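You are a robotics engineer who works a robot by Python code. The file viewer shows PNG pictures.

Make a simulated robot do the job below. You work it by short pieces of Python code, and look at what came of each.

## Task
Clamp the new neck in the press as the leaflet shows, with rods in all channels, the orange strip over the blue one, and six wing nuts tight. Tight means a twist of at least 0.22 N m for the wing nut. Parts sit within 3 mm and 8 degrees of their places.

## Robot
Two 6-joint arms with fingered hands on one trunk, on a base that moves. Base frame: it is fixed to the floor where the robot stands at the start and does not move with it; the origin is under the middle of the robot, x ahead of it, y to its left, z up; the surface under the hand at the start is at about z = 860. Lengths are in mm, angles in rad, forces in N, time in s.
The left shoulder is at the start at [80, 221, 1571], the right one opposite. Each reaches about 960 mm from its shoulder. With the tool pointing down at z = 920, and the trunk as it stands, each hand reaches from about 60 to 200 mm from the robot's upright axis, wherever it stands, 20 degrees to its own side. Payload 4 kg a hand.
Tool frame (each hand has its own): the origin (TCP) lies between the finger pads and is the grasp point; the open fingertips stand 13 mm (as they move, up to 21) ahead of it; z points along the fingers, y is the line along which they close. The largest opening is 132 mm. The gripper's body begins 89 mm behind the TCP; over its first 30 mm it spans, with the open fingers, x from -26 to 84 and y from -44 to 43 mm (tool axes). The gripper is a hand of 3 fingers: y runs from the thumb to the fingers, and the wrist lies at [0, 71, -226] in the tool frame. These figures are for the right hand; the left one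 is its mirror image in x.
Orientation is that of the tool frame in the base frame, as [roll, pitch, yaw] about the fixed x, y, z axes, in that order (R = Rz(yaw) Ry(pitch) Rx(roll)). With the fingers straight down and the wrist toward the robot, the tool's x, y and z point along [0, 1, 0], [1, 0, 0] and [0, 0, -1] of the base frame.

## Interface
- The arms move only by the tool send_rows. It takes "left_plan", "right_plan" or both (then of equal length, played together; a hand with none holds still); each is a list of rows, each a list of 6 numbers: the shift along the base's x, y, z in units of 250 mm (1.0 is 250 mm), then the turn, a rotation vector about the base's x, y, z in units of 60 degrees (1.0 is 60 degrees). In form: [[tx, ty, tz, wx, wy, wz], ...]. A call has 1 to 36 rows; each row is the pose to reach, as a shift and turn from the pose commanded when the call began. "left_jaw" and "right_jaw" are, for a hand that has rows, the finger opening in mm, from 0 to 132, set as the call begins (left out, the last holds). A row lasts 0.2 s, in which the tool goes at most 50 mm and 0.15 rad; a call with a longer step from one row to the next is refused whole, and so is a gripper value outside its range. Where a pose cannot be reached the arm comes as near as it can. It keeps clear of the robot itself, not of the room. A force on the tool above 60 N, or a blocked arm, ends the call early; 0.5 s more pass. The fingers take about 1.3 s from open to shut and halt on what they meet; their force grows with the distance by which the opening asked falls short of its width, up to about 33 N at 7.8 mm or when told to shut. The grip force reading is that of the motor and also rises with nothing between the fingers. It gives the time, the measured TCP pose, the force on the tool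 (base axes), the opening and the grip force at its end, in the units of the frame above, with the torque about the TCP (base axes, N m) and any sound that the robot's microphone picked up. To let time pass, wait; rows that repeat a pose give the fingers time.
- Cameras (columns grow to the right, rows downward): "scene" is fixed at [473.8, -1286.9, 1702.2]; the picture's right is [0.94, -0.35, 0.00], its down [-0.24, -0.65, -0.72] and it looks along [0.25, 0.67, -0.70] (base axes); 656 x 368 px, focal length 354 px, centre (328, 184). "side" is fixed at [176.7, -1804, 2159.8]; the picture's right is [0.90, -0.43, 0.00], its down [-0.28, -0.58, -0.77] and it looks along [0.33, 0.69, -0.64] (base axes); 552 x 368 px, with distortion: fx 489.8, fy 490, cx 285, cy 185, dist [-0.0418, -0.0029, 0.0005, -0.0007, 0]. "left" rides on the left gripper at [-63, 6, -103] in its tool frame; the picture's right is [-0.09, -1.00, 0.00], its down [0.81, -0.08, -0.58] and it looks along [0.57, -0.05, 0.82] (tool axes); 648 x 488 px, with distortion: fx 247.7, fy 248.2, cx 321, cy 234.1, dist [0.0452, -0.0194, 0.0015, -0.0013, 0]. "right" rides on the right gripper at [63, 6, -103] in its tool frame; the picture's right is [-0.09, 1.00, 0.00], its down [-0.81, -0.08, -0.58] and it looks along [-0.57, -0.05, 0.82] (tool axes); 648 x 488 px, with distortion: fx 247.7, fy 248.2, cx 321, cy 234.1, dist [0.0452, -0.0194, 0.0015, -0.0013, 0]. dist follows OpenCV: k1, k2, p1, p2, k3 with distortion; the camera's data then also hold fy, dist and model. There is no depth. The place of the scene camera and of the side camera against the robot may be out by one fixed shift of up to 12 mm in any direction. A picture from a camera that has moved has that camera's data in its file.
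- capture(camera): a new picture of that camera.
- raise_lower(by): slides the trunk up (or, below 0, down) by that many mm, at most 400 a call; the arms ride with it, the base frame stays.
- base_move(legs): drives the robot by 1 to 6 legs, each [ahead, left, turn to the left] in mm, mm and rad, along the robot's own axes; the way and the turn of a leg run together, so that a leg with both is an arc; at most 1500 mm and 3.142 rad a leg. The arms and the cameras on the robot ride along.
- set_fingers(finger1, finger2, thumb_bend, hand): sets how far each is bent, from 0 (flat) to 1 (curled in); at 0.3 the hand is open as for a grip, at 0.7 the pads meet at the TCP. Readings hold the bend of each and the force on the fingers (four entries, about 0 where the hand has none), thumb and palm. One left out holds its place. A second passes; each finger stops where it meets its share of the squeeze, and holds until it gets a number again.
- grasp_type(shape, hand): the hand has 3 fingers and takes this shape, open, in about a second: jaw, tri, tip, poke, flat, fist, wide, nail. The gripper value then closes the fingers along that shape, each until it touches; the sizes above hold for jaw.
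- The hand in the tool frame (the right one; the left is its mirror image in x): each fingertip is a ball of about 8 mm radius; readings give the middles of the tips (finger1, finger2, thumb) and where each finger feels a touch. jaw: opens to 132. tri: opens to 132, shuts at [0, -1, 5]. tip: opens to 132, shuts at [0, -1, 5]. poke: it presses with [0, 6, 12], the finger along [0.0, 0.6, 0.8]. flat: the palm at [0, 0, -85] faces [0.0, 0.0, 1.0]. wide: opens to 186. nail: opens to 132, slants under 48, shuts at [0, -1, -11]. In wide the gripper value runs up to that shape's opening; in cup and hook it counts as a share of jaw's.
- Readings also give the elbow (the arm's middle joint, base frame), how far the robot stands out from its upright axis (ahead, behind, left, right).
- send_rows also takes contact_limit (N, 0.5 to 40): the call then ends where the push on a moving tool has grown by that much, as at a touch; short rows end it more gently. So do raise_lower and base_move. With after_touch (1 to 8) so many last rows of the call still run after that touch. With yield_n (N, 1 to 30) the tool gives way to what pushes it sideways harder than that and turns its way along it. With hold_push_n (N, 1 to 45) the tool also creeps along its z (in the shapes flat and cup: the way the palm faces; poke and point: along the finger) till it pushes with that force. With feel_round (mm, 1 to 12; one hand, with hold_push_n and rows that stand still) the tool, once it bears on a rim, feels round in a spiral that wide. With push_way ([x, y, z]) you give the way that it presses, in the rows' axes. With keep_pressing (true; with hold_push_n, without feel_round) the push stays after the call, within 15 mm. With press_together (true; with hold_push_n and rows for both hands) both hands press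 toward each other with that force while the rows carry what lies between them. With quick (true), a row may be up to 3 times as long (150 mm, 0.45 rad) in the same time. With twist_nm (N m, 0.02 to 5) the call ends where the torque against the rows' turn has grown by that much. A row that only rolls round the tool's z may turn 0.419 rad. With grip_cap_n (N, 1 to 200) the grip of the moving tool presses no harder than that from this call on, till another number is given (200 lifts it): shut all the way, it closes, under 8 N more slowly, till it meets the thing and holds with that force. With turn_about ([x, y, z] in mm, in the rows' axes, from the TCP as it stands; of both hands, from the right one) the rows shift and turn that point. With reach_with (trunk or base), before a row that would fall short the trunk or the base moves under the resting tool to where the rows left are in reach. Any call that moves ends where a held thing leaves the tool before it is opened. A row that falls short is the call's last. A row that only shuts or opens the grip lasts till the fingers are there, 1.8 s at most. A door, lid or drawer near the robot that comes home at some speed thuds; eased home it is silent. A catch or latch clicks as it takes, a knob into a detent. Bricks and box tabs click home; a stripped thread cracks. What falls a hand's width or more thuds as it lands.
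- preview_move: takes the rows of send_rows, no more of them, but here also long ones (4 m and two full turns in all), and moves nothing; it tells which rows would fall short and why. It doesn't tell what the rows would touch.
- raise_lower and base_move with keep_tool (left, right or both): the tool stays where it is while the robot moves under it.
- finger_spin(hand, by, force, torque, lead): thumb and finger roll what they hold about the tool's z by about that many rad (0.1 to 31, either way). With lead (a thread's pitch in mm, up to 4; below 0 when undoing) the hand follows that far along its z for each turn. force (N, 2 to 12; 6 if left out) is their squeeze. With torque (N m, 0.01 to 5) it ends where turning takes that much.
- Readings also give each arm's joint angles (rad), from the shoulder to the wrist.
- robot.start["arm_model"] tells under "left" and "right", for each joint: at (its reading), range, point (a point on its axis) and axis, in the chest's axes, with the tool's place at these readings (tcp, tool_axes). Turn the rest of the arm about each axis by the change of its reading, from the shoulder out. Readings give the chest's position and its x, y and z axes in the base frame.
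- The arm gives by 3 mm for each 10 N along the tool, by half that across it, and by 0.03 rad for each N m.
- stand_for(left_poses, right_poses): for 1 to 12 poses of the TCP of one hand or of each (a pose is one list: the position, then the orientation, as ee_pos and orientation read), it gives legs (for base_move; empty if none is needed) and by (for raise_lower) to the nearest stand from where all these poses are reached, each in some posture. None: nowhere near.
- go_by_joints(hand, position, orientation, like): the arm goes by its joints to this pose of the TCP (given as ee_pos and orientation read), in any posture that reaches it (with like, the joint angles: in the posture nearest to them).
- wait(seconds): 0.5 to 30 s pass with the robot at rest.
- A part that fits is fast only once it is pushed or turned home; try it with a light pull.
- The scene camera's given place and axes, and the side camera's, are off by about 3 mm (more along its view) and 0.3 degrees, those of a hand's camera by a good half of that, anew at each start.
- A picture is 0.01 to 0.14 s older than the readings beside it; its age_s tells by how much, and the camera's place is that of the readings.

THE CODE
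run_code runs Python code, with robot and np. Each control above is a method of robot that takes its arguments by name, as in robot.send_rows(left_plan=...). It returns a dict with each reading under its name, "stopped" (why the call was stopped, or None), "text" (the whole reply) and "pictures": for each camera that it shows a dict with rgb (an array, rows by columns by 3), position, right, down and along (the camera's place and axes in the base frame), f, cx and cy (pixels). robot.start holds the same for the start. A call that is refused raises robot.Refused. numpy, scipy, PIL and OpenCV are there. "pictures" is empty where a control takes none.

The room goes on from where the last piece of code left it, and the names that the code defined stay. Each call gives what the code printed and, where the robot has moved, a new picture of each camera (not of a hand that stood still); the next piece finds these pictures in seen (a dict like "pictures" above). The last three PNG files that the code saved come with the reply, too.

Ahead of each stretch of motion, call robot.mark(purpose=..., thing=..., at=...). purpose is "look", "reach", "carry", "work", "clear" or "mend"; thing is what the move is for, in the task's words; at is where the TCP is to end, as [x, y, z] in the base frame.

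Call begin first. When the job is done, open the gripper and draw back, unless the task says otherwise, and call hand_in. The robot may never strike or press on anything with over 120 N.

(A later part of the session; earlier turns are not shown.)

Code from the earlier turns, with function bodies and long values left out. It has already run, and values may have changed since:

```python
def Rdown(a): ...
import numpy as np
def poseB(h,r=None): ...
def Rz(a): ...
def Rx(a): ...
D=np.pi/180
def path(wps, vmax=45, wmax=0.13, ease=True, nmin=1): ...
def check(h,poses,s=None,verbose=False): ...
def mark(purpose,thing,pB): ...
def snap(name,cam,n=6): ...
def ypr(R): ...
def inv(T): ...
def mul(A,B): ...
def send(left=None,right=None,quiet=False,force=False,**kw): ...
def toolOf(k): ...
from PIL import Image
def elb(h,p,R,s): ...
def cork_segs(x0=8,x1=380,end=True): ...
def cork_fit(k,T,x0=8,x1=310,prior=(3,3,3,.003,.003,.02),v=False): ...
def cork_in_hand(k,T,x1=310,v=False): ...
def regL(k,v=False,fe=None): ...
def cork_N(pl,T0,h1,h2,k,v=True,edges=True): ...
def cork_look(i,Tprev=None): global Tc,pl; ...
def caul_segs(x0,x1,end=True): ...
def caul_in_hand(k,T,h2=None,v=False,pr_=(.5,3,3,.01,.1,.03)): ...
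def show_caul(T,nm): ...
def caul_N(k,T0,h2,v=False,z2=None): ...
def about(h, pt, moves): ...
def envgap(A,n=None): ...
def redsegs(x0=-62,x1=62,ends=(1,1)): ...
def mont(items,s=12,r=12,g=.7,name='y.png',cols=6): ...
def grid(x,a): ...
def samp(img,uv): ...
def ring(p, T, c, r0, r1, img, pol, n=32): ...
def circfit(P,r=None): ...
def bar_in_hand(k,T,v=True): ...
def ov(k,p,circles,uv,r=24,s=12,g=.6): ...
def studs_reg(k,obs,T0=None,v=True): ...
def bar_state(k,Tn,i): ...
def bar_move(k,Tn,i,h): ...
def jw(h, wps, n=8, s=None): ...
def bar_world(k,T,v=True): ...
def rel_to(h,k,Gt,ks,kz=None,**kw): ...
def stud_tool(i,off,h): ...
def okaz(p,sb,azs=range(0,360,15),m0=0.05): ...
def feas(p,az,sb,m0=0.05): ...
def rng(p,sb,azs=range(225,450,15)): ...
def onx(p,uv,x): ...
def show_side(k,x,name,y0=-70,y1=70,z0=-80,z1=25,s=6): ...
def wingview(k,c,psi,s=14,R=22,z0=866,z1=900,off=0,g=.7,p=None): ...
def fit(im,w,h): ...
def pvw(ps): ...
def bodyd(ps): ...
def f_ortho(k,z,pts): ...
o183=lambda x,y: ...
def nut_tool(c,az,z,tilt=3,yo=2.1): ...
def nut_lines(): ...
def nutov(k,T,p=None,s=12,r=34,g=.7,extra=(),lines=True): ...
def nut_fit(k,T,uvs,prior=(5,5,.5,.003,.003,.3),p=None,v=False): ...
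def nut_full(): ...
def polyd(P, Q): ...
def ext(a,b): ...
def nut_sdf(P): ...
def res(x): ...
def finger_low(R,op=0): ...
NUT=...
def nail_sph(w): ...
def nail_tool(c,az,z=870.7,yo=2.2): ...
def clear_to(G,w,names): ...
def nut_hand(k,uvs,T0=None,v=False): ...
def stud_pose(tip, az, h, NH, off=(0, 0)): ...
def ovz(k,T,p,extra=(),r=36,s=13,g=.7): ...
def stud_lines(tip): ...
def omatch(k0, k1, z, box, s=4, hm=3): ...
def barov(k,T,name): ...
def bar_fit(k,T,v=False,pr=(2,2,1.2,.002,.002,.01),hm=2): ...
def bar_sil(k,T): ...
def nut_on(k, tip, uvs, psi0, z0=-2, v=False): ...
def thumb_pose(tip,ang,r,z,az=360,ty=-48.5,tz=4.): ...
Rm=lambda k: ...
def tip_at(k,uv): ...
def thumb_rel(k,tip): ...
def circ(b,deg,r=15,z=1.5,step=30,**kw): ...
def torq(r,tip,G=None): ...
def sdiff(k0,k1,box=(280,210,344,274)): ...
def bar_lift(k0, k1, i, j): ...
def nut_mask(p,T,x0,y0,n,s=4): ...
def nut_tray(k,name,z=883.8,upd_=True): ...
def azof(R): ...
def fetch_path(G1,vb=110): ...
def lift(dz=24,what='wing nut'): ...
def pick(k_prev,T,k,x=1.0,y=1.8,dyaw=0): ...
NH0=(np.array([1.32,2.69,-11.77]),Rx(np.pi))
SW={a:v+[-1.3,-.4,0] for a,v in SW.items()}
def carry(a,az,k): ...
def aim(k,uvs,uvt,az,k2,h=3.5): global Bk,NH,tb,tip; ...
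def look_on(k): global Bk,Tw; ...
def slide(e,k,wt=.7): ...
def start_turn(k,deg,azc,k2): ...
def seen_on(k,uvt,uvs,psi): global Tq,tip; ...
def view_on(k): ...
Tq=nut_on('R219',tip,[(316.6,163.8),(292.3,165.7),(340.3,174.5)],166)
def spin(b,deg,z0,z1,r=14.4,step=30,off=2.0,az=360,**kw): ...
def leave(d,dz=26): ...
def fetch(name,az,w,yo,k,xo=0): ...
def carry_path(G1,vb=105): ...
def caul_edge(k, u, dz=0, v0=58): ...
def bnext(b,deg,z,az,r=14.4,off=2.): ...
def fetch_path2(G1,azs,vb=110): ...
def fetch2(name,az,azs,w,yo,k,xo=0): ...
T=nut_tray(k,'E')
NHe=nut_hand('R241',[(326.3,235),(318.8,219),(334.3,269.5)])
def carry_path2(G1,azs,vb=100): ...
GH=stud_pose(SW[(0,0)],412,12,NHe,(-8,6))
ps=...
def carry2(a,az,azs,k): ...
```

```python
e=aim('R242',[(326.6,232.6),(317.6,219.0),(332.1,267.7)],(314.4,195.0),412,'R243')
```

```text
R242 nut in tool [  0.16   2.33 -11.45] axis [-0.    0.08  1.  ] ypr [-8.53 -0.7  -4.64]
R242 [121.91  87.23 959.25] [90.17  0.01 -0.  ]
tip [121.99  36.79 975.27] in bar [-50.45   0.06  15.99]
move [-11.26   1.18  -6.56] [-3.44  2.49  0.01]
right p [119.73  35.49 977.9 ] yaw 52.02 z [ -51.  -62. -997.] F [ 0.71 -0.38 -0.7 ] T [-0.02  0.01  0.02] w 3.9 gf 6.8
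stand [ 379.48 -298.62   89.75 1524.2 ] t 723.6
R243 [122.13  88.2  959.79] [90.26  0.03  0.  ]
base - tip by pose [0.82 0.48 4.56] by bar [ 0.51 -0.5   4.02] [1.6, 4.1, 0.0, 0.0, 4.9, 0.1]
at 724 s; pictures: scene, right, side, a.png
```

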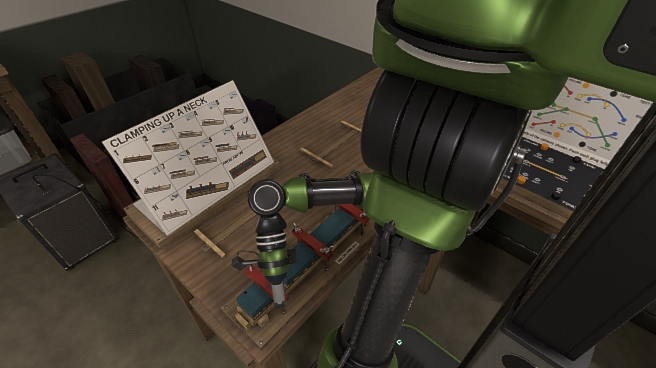

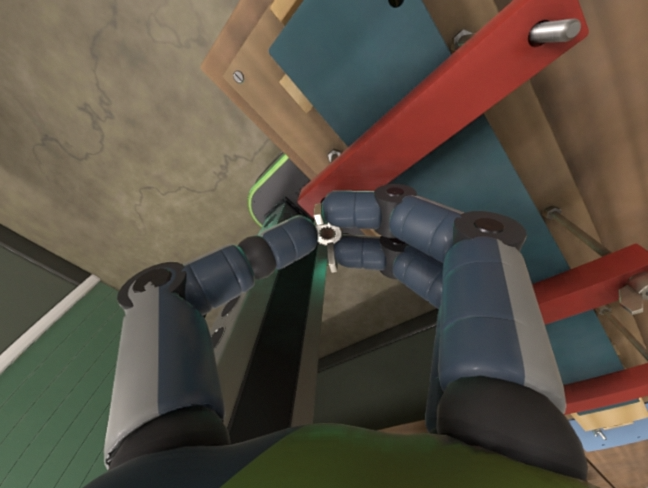

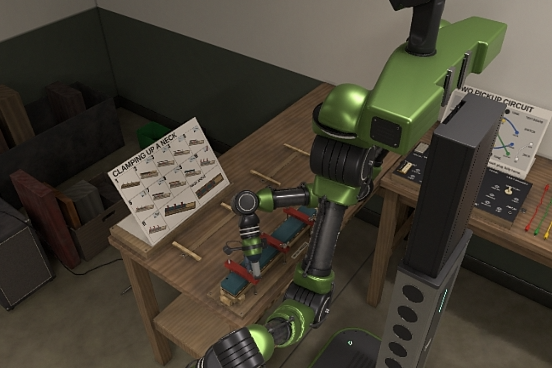

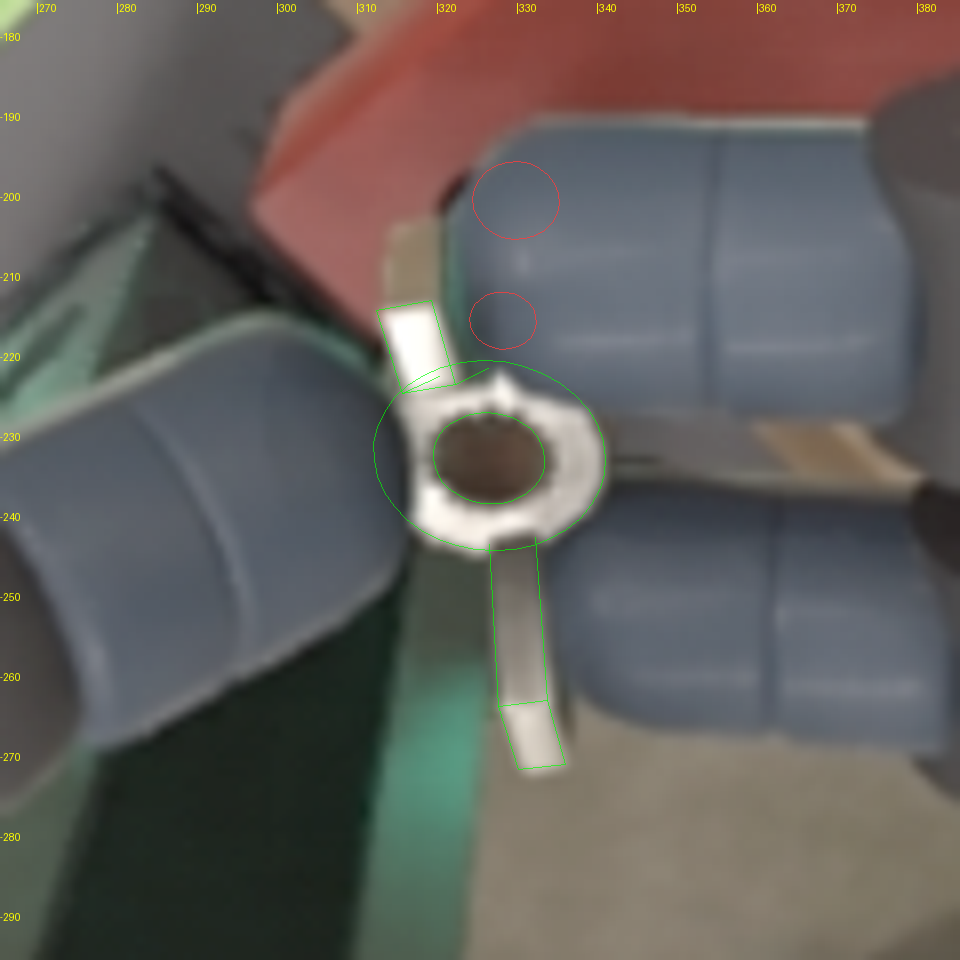

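```python
e=slide(e,'R244')
```

```text
STOPPED: stopped in row 11 (right hand): the force on the tool changed by as much as was asked; the commanded pose now lies on the row's line, as far along as the tool got
right p [118.13  35.89 962.5 ] yaw 51.97 z [ -53.  -62. -997.] F [-1.43  1.78 -0.1 ] T [-0.03  0.01  0.02] w 5.3 gf 6.8
stand [ 379.14 -298.21   89.75 1524.2 ] t 726.4
R244 [121.6   89.32 958.68] [90.01  0.07 -0.01]
base - tip by pose [ -0.35   1.32 -13.13] by bar [  0.09  -0.78 -12.59] [2.2, 4.7, 0.0, 0.0, 5.5, 0.0]
at 726 s; pictures: scene, right, side, a.png
```

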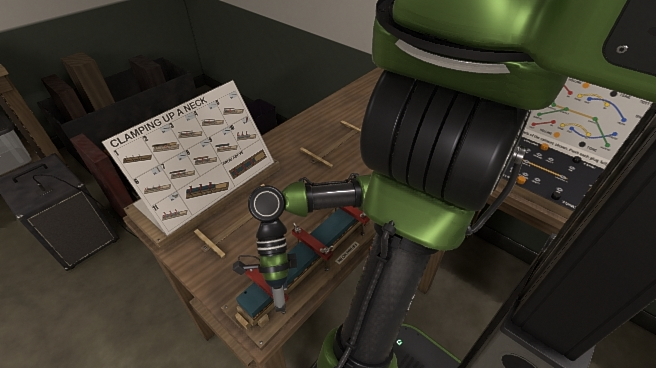

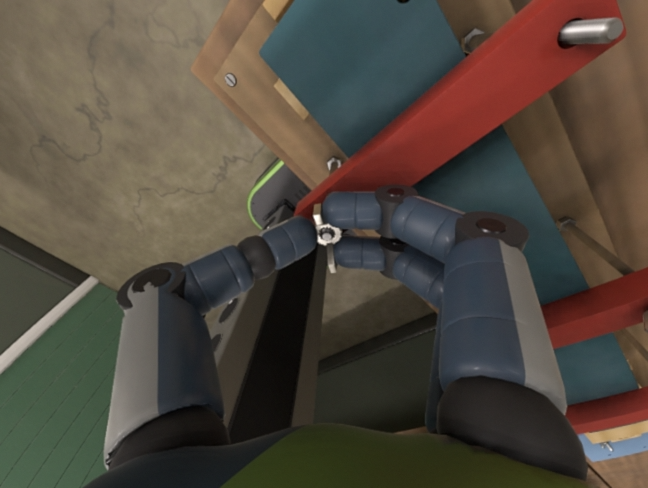

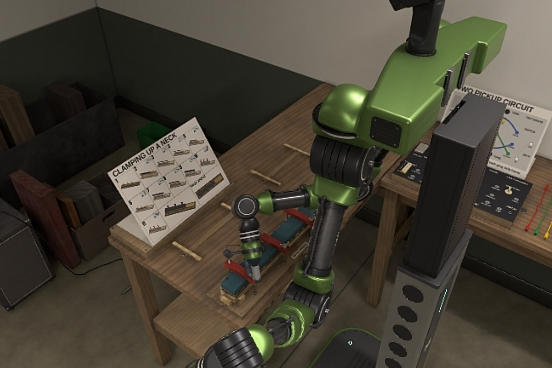

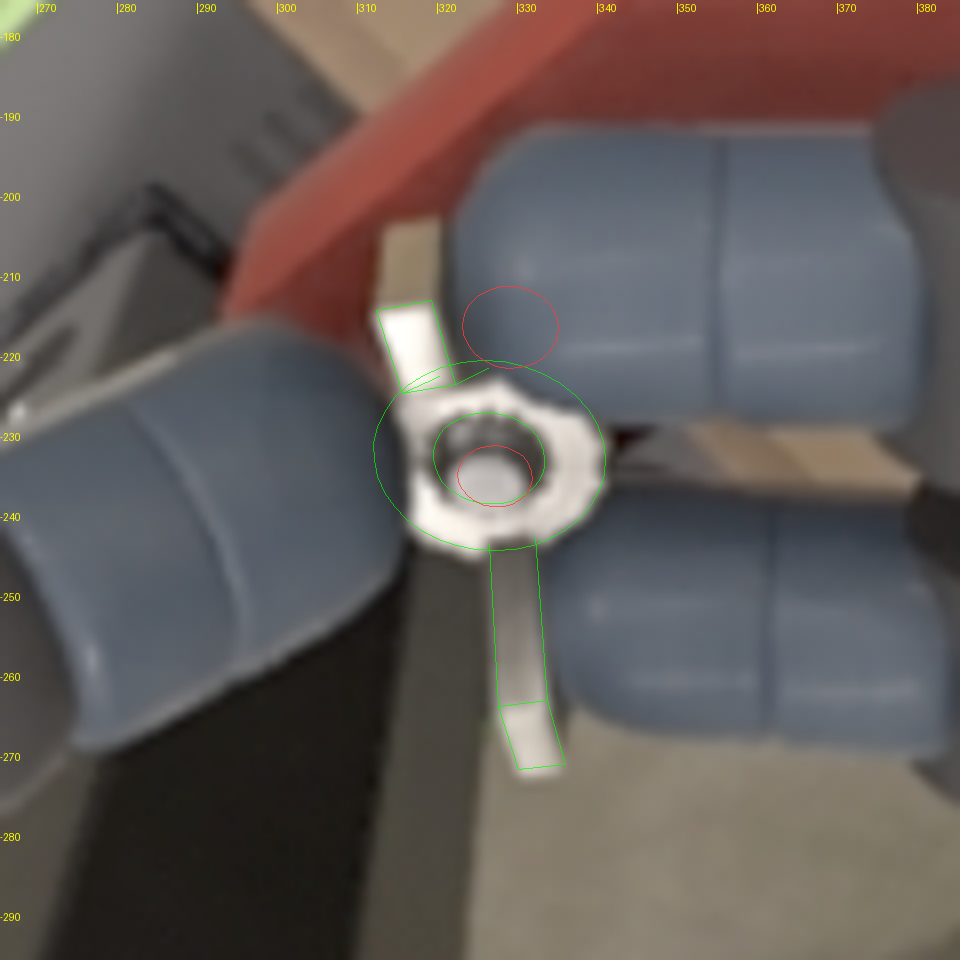

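```python
p0,R0=poseB('right'); ps=[(p0,Rz(-a*D)@R0) for a in np.linspace(8,68,9)]
t=pvw(ps); print(t); w=check('right',ps)
assert 'every row' in t and w[0]>.02
snap('S244','scene',8)
start_turn('R244',68,375,'R245')
```

```text
every row is in reach
right 9 rows: joint margin 0.16, stretch left 94, leaflet gap 335, arm lowest z 1096, max dq 0.18
right p [118.97  38.73 962.6 ] yaw -16.00 z [ -83.   23. -996.] F [2.8 1.  0.8] T [-0.03  0.04  0.07] w 4.7 gf 6.1
stand [ 381.17 -299.07   89.75 1524.5 ] t 728.8
right p [150.39  54.49 980.  ] yaw 15.23 z [    7.    -0. -1000.] F [ 1.06 -0.57  0.7 ] T [0.01 0.   0.03] w 80.3 gf 0.1
stand [ 379.28 -299.65   89.75 1525.  ] t 730.5
None [[11.8, 49.1, 5.7], [-12.1, 47.6, 5.4], [0.3, -49.0, 3.8]] [0.0, 0.0, 0.0, 0.0, 0.0, 0.1]
at 731 s; pictures: scene, right, side, a.png
```

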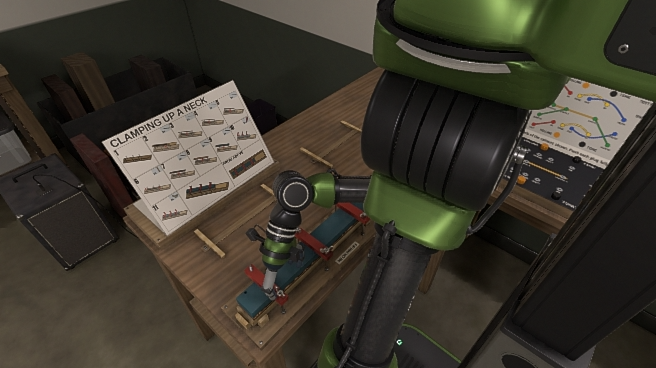

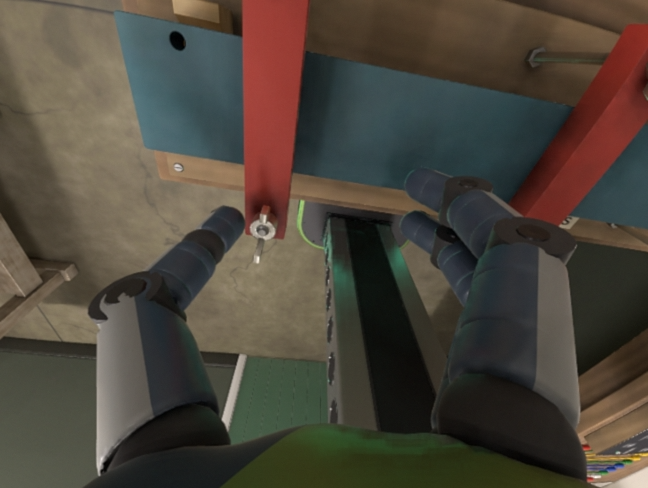

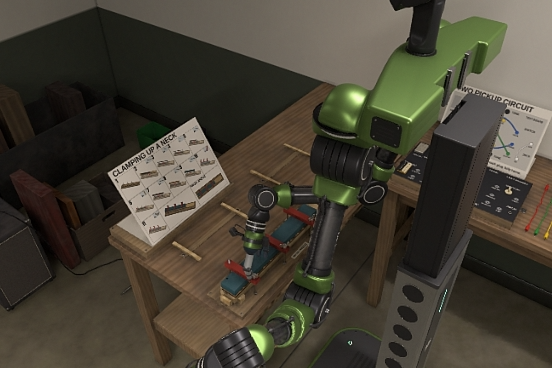

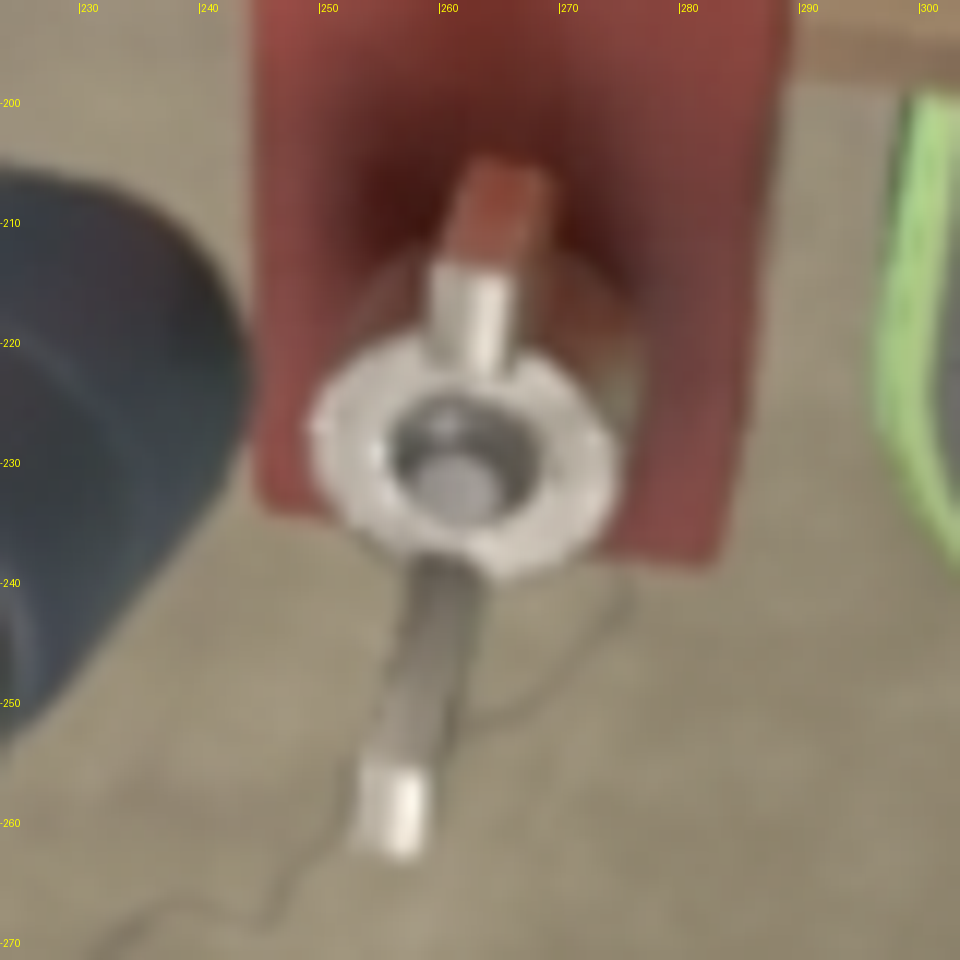

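```python
b=seen_on('R245',(261.5,232.2),[(262.2,229.5),(262.8,218),(256.0,258.8)],82)
psi0=ypr(Tq[1])[0]; a0=np.degrees(np.arctan2(b[1],b[0])); print(psi0,a0)
snap('S245','scene',12)
r=spin(b,1080,2.4,-0.1,az=375,contact_limit=22)
view_on('R246'); snap('S246','scene',12)
```

```text
tip [120.48  36.04 975.3 ]
R245 boss top - tip -2.23  gap over bar 3.77  psi 84.3  off [0.04 0.09] res [ 0.5  0.8 -0.4  0.5 -0.1 -1.2  0.2  0.4]
thumb rel tip [-17.1   3.4   1.1] r 17.4 ang 169
84.3404412834837 168.64797700803288
right p [155.1   53.33 979.6 ] yaw 15.23 z [    8.     2. -1000.] F [-1.9  -2.28 -0.4 ] T [ 0.01 -0.04  0.07] w 82.6 gf 0.1
stand [ 379.03 -300.53   89.76 1524.3 ] t 742.1
  from 171 36 rows [0.0, 0.1, 0.0, 0.1, 2.5, 0.1] [-0.1, -53.0, 3.8] [None, None, [3.9, -47.4, 4.2]] []
at 743 s; pictures: scene, right, side, a.png
```

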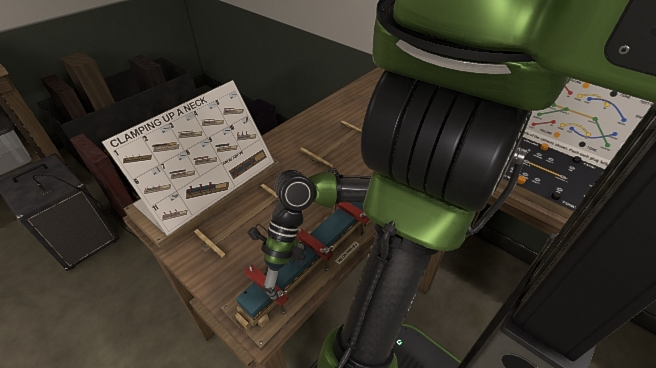

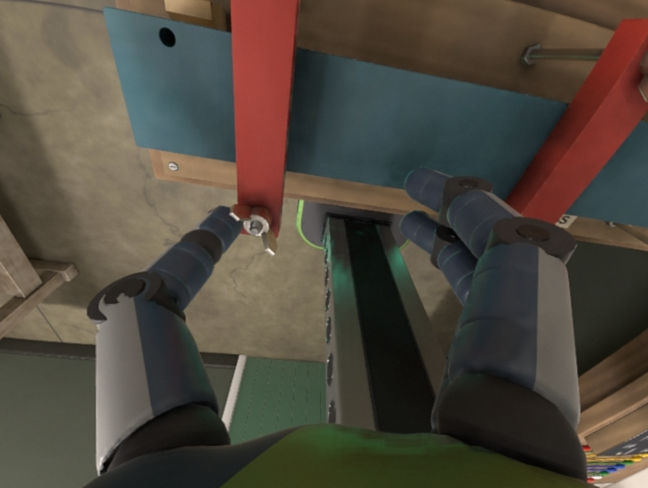

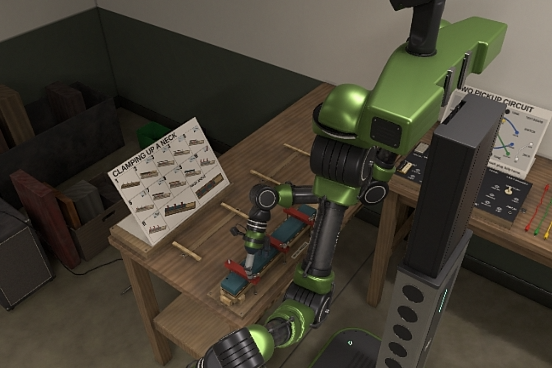

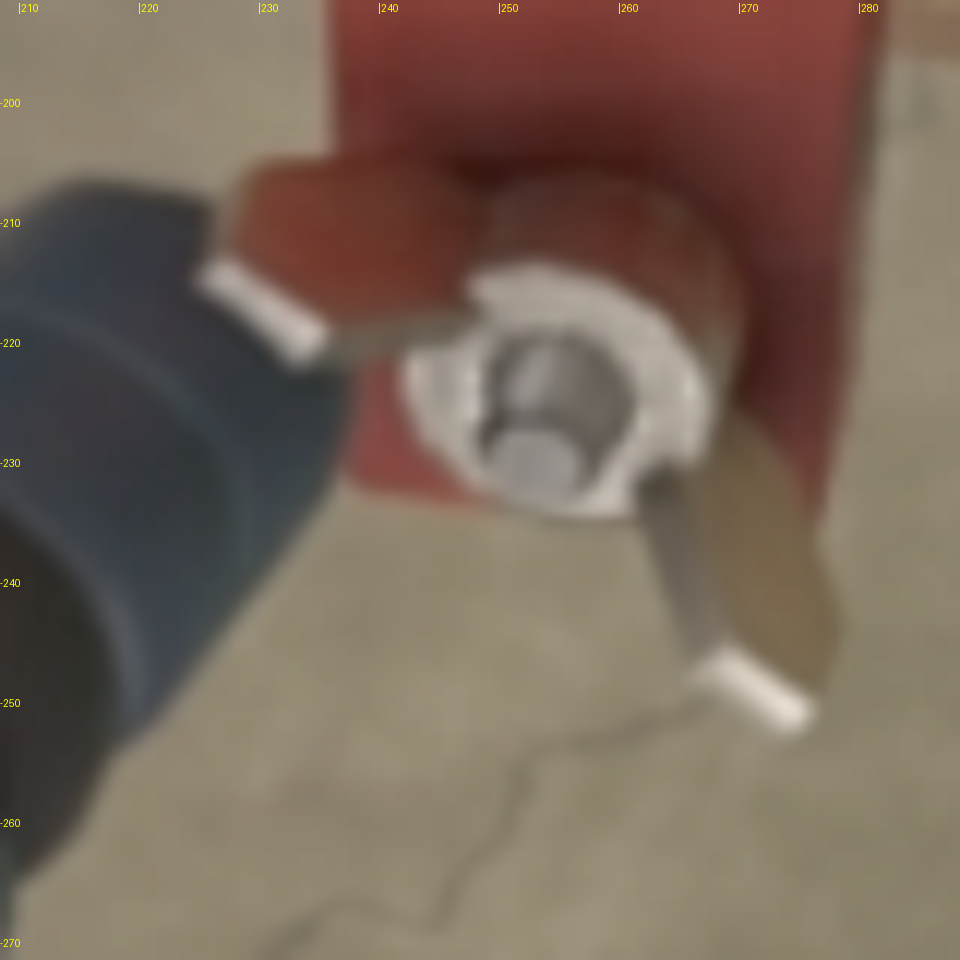

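```python
b1=seen_on('R246',(252.8,230.1),[(254.8,224.7),(230.2,217.3),(271.4,248.8)],135)
print(bar_lift('S245','S246',0,1))
Image.fromarray(sdiff('S245','S246',box=(236,250,300,314))).save('a.png')
```

```text
tip [122.18  37.7  975.3 ]
R246 boss top - tip -5.53  gap over bar 0.47  psi 141.7  off [ 0.1  -0.04] res [ 1.3 -0.8 -0.6  0.4 -0.9  0.2  0.4 -0.1]
thumb rel tip [-12.9   1.5  -0.7] r 13.0 ang 173
(np.float64(-0.7), np.float64(6.15), array([254., 271.]), array([-0.06, -0.23]))
at 743 s; pictures: a.png
```

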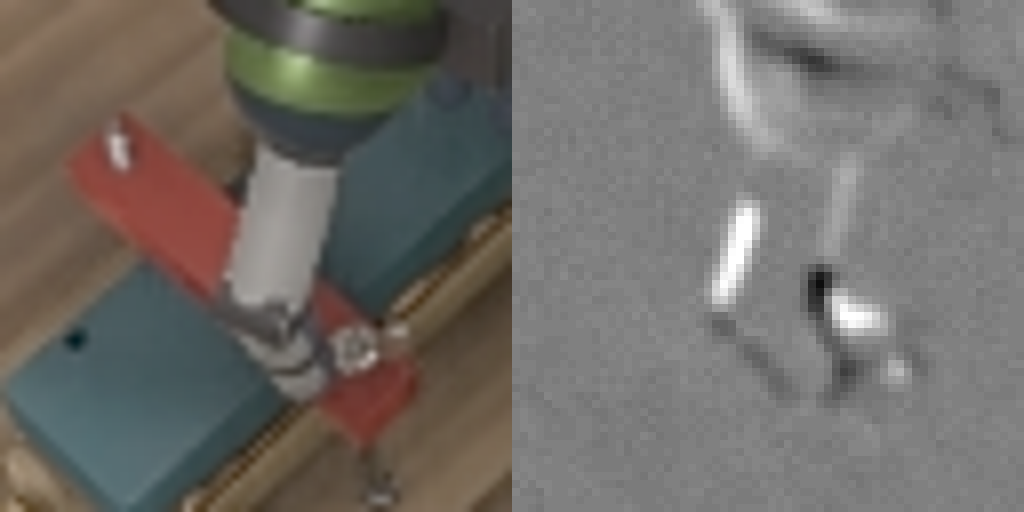

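```python
b2=bnext(b,1080,-0.1,375); print(b2)
r=spin(b2,280,-0.1,-0.7,az=375,contact_limit=12)
view_on('R247'); snap('S247','scene',12)
Image.fromarray(sdiff('S245','S247',box=(236,250,300,314))).save('b.png')
```

```text
[-12.3   2.7  -0.1]
right p [167.56  35.91 978.1 ] yaw 15.23 z [   11.     1. -1000.] F [ 3.38 -0.9  -0.3 ] T [ 0.   -0.04  0.09] w 82.0 gf 0.1
stand [ 380.07 -300.07   89.76 1523.6 ] t 746.1
  from 171 10 rows [0.1, 0.0, 0.0, 0.1, 2.9, 0.0] [0.3, -50.5, 4.0] [None, None, [8.1, -53.9, 0.3]] []
at 746 s; pictures: scene, right, side, a.png, b.png
```

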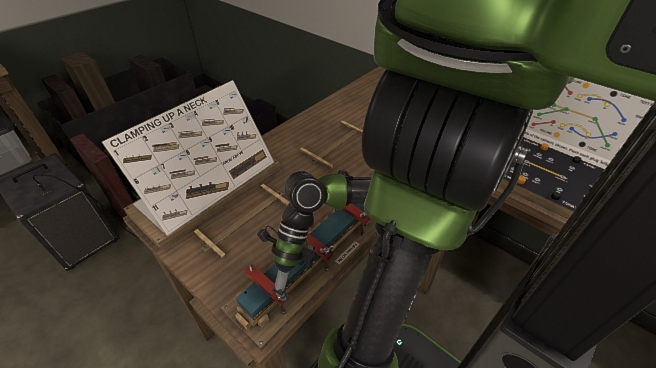

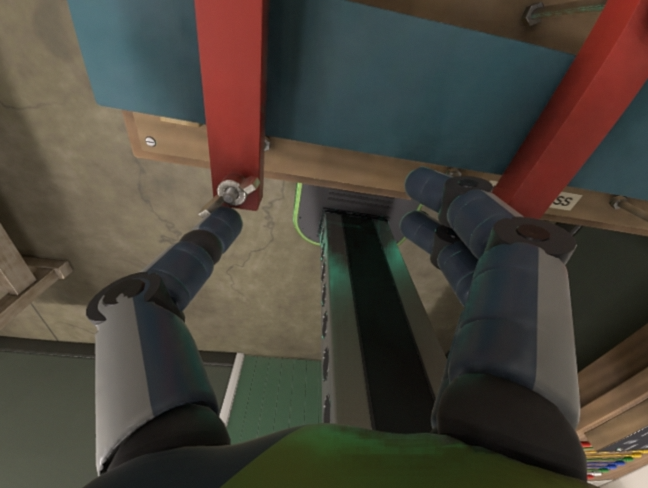

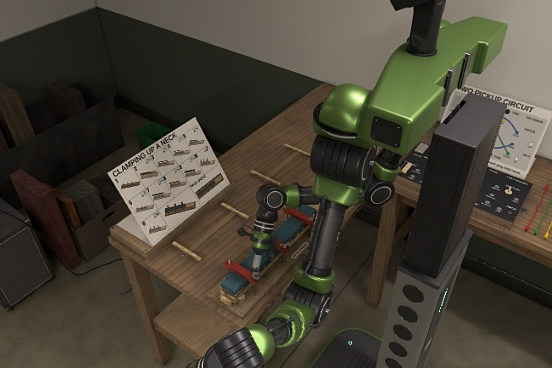

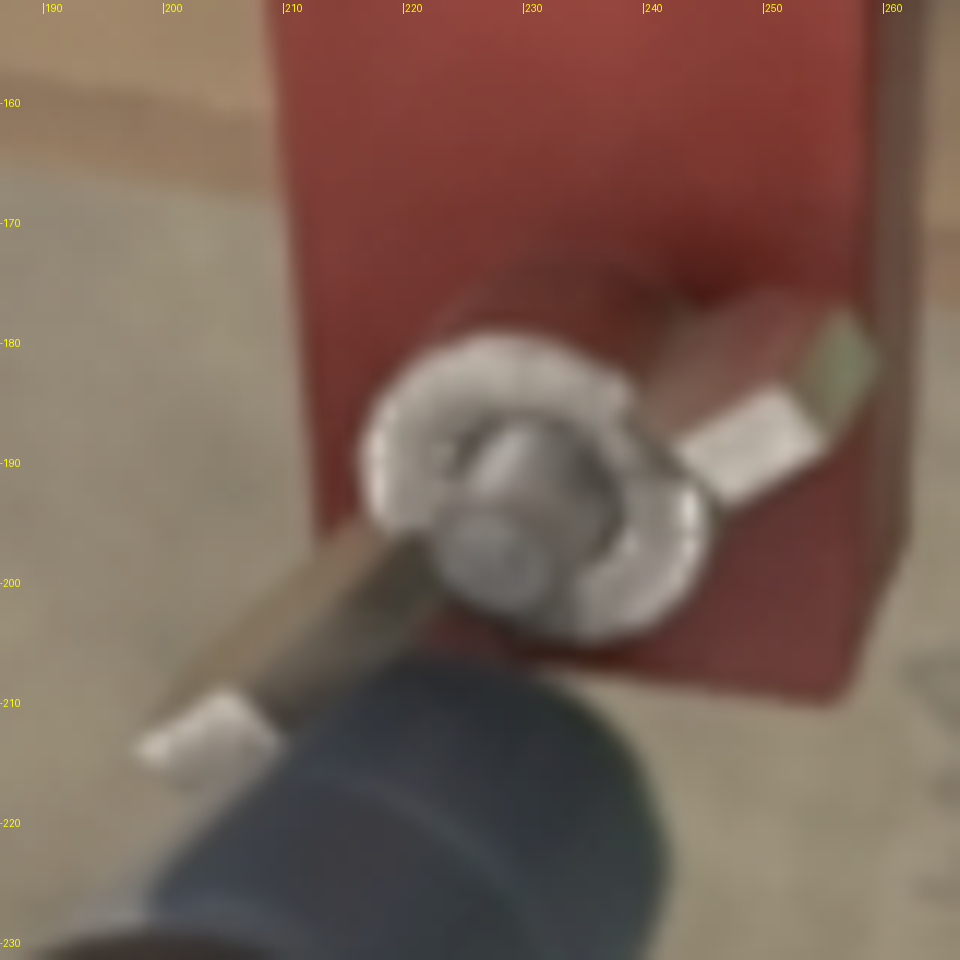

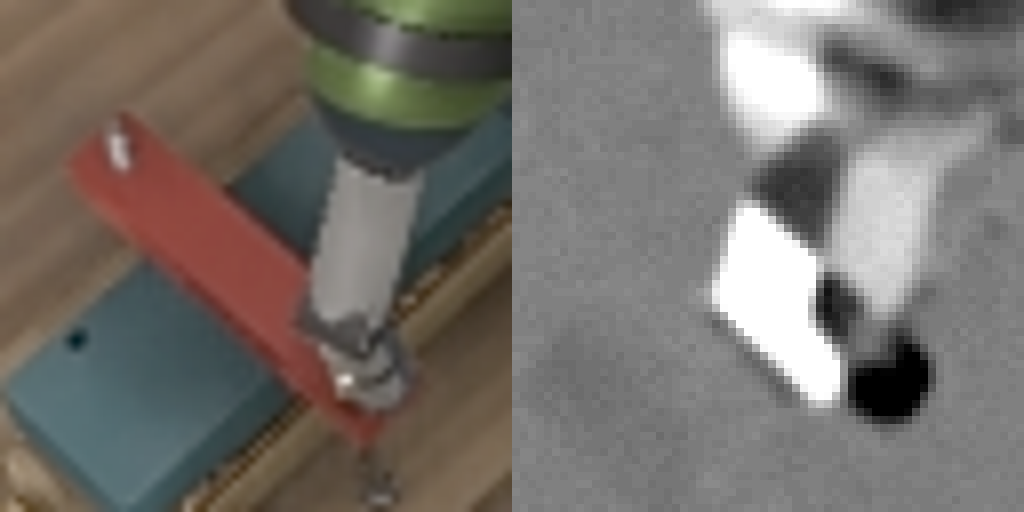

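```python
b1=seen_on('R247',(227.2,198.0),[(230.9,192.3),(248.8,188.4),(203.8,212.8)],40)
PSI={(0,0):ypr(Tq[1])[0],(1,0):140,(1,1):85,(2,0):-7,(2,1):0}
p0,R0=poseB('right'); G1=nail_tool(NUT['D'],282,z=888,yo=2)
d=np.array([3.5,-3.5,0])
pre=[(p0+d*.6,R0),(p0+d+[0,0,4],R0),(p0+d*1.3+[0,0,15],R0),(p0+d*1.3+[8,3,28],Rdown(373*D))]
wps=[(np.array([280,55,1014.]),Rdown(360*D)),(np.array([460,80,1014.]),Rdown(333*D)),(np.array([660,90,992.]),Rdown(304*D)),(np.array([G1[0][0]-35,68,935]),Rdown(287*D)),(G1[0]+[0,0,18],G1[1])]
ps=pre+path([pre[-1]]+wps,46,.14)+[(G1[0]+[0,0,7],G1[1]),G1]
print(len(ps),min(bodyd(ps)),pvw(ps)); check('right',ps)
print([ (np.round(p[0]),round(azof(p[1]))) for p in ps])
print(clear_to(nail_tool(NUT['D'],282,yo=2),18,['D']))
```

```text
tip [122.99  36.19 975.3 ]
R247 boss top - tip -5.95  gap over bar 0.05  psi 38.0  off [0.13 0.04] res [ 0.3  0.6 -0.7  0.1  0.2 -0.7  0.5  0.2]
thumb rel tip [ -0.7 -15.5  -1. ] r 15.5 ang -93
22 268 every row is in reach
right 22 rows: joint margin 0.36, stretch left 163, leaflet gap 314, arm lowest z 1061, max dq 0.15
[(array([170.,  34., 978.]), 375), (array([171.,  32., 982.]), 375), (array([172.,  31., 993.]), 375), (array([ 180.,   34., 1006.]), 373), (array([ 199.,   39., 1008.]), 370), (array([ 236.,   47., 1012.]), 366), (array([ 280.,   55., 1014.]), 360), (array([ 323.,   62., 1014.]), 353), (array([ 367.,   69., 1014.]), 347), (array([ 411.,   75., 1014.]), 340), (array([ 455.,   80., 1014.]), 334), (array([ 499.,   83., 1013.]), 327), (array([ 544.,   86., 1010.]), 321), (array([ 588.,   88., 1005.]), 315), (array([631.,  90., 998.]), 308), (array([675.,  89., 988.]), 302), (array([713.,  81., 967.]), 295), (array([747.,  70., 942.]), 289), (array([777.,  63., 919.]), 284), (array([792.,  60., 906.]), 282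), (array([792.,  60., 895.]), 282), (array([792.,  60., 888.]), 282)]
{'D': 4.3}
at 746 s; pictures: scene, side
```

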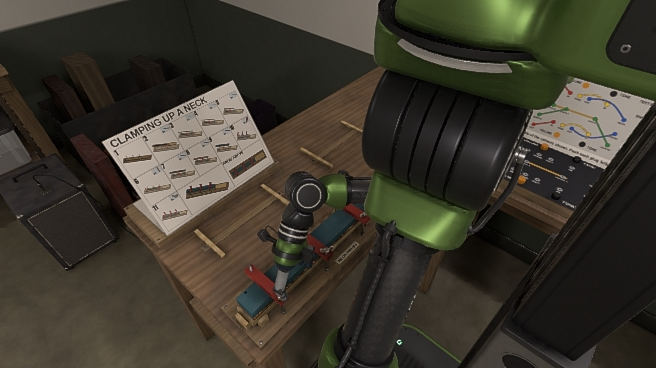

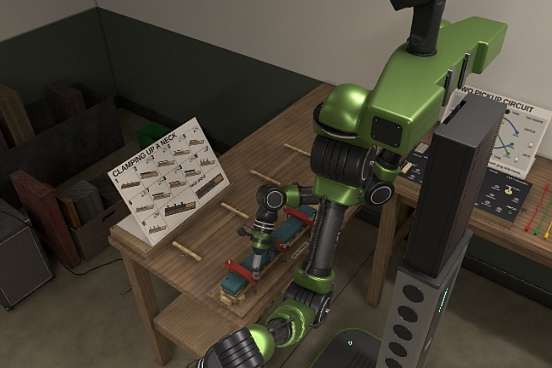

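```python
mark('clear','wing nut',pre[-1][0]); r=send(right=ps[:4]); print(r['stopped'])
mark('reach','wing nut',G1[0]); r=send(right=ps[4:],right_jaw=18); print(r['stopped'],r['right_fingertips'])
k='R248'; snap(k,'right'); T=nut_tray(k,'D'); G=toolOf(k); print('nut in tool',mul(inv(G),T)[0], ypr(mul(inv(G),T)[1]@Rx(np.pi)))
Image.fromarray(nutov(k,T,r=44,s=7)).save('a.png'); snap('S248','scene',12)
```

```text
right p [ 179.06   36.   1008.  ] yaw 12.94 z [   -5.     5. -1000.] F [ 0.44 -0.46 -0.3 ] T [-0.    0.01 -0.05] w 80.9 gf 0.0
stand [ 379.77 -299.57   89.75 1523.6 ] t 747.5
None
right p [791.96  60.74 887.5 ] yaw -78.34 z [   -6.    -3. -1000.] F [-0.11 -0.85  0.3 ] T [-0.05 -0.02  0.  ] w 17.0 gf 0.1
stand [ 382.65 -299.07   89.75 1524.3 ] t 751.6
None [[11.8, 17.0, -11.5], [-11.6, 16.6, -10.9], [-0.5, -18.1, -12.5]]
R248 D [791.79  58.17  17.54] corr 0.92
nut in tool [-1.48  1.33  3.9 ] [-5.89  0.25  0.05]
at 752 s; pictures: scene, right, side, a.png
```

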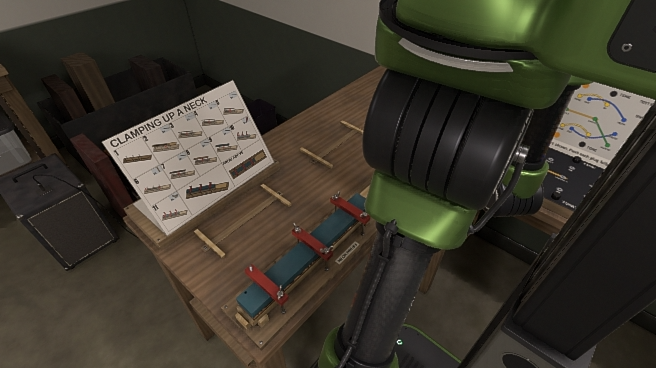

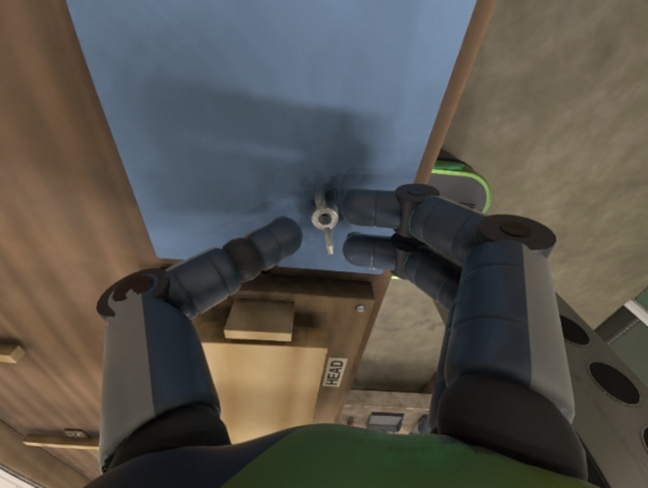

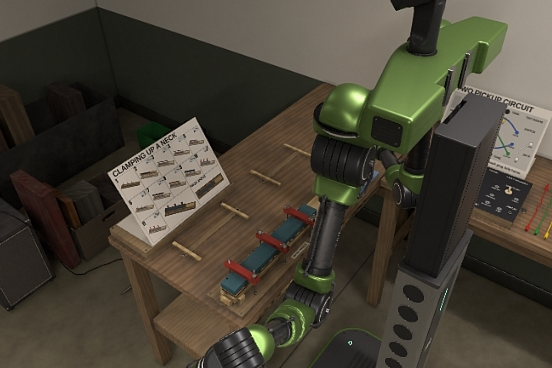

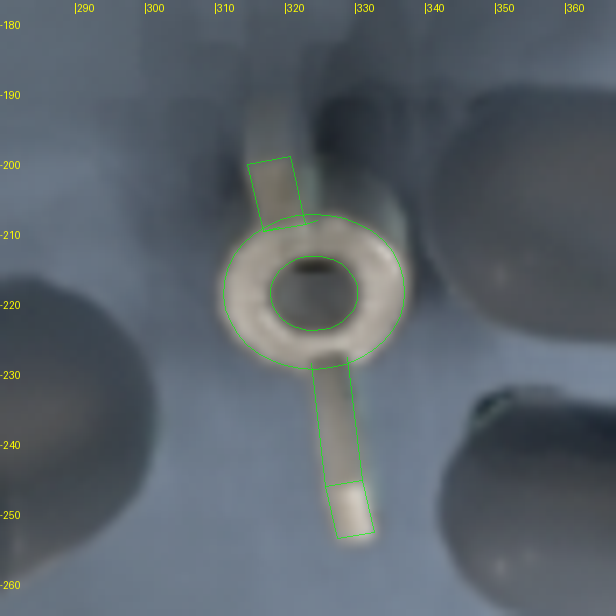

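```python
pick('R248',T,'R249',x=.5,y=1.8,dyaw=5.5)
```

```text
shift [-2.03  0.06] down 15.599399471578476
STOPPED: stopped in row 7 (right hand): the force on the tool changed by as much as was asked; the commanded pose now lies on the row's line, as far along as the tool got
right p [789.6  61.2 873.4] yaw -72.72 z [   -1.    -3. -1000.] F [-0.36 -0.26 -0.4 ] T [-0.03 -0.02  0.  ] w 18.2 gf 0.1
stand [ 382.87 -299.07   89.75 1524.3 ] t 753.5
nut in tool [  1.64   3.35 -12.05] [0.1, 0.0, 0.1, 0.0, 0.3, 0.0]
right p [789.02  61.4  872.8 ] yaw -72.72 z [   -1.    -3. -1000.] F [0.24 0.44 3.3 ] T [-0.01 -0.   -0.02] w 5.2 gf 6.3
stand [ 382.55 -299.24   89.75 1524.3 ] t 755.4
  tips [[11.9, 10.3, -11.9], [-11.8, 10.3, -10.8], [-0.7, -10.5, -12.9]] ff [3.9, 2.6, 0.0, 0.0, 7.3, 0.0] touch [[10.0, 4.9, -10.5], [-11.4, 3.3, -11.3], [0.6, -5.7, -9.5]]
at 755 s; pictures: scene, right, side, a.png
```

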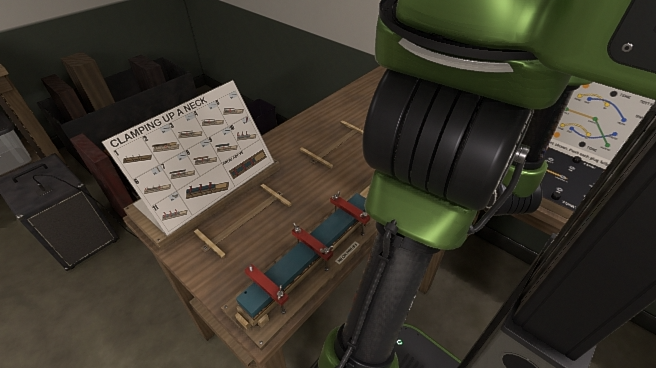

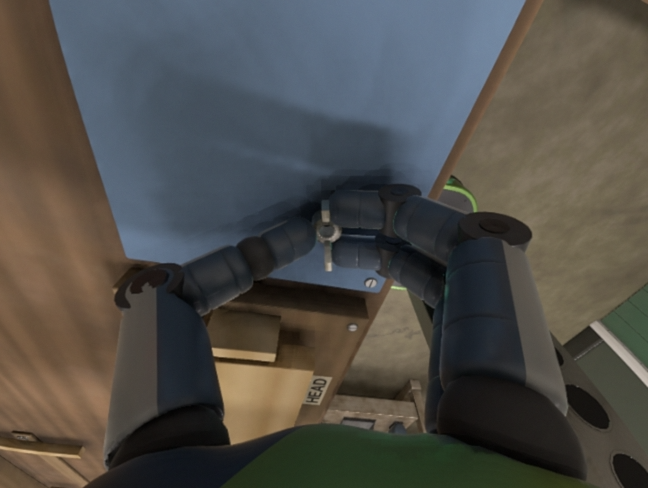

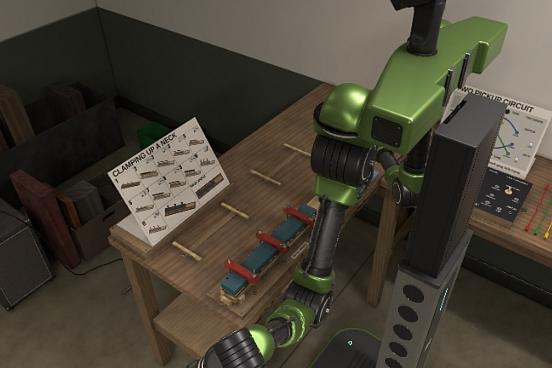

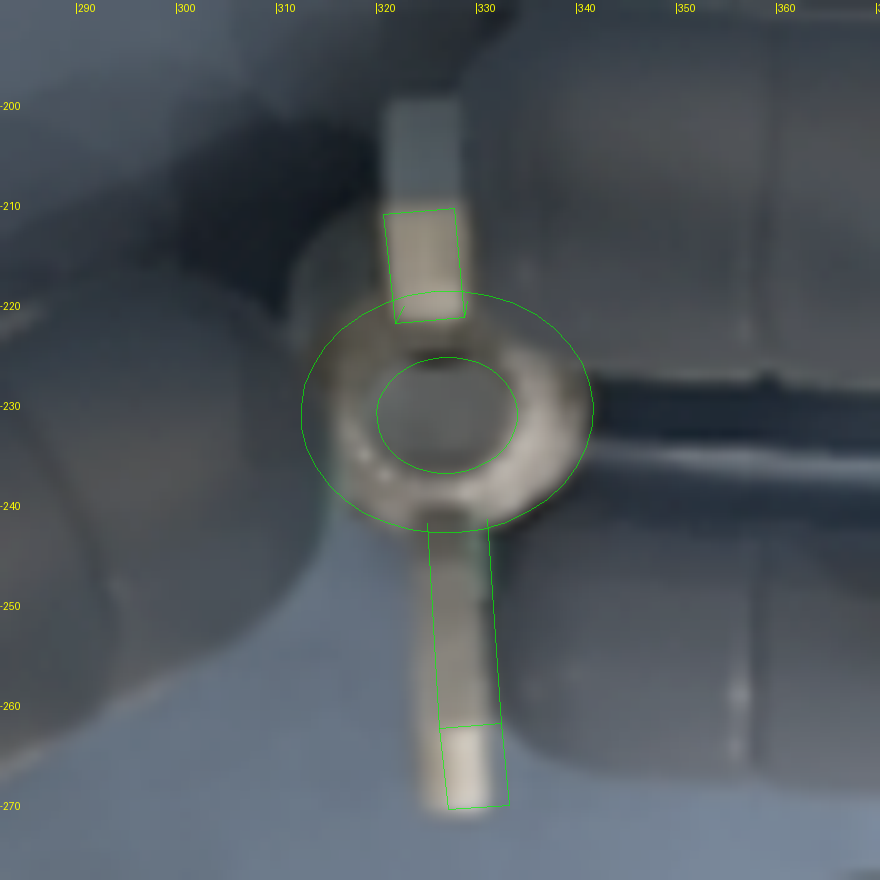

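```python
def carry3(a,az,azs,k):
    GH=stud_pose(SW[a],az,12,NH0,(-8,6)); p0,R0=poseB('right')
    wps=[(p0+[0,0,26],Rdown(azs[0]*D)),(np.array([p0[0]-45,72,942]),Rdown(azs[1]*D)),(np.array([640,88,995.]),Rdown(azs[2]*D)),(np.array([440,98,1009.]),Rdown(azs[3]*D)),(np.array([270,114,1007.]),Rdown(azs[4]*D)),GH]
    ps=[(p0+[0,0,6],R0),(p0+[0,0,16],R0)]+path([(p0+[0,0,16],R0)]+wps,46,.14)
    t=pvw(ps); print(len(ps),min(bodyd(ps)),t); w=check('right',ps); assert 'every row' in t and w[0]>.03
    mark('carry','wing nut',GH[0]); r=send(right=ps); print(r['stopped'],r['right_finger forces'],r['right_fingertips'])
    snap(k,'right'); Tw=mul(toolOf(k),NH0)
    Image.fromarray(nutov(k,(Tw[0]+toolOf(k)[1]@[5,0,0],Tw[1]),r=54,s=9,lines=False,extra=stud_lines(SW[a])[:1])).save('a.png')
carry3((0,1),405,[289,302,322,354,381],'R250')
```

```text
20 278 every row is in reach
right 20 rows: joint margin 0.37, stretch left 55, leaflet gap 244, arm lowest z 1052, max dq 0.20
right p [129.62 134.27 983.1 ] yaw 44.97 z [   -8.    -4. -1000.] F [-0.13  0.18  0.3 ] T [-0.03  0.01  0.  ] w 4.6 gf 6.4
stand [ 380.03 -298.24   89.75 1525.  ] t 760.0
None [3.6, 2.1, 0.0, 0.0, 5.3, 0.1] [[11.9, 10.3, -11.9], [-11.7, 9.3, -10.9], [0.5, -12.3, -11.8]]
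at 760 s; pictures: scene, right, side, a.png
```

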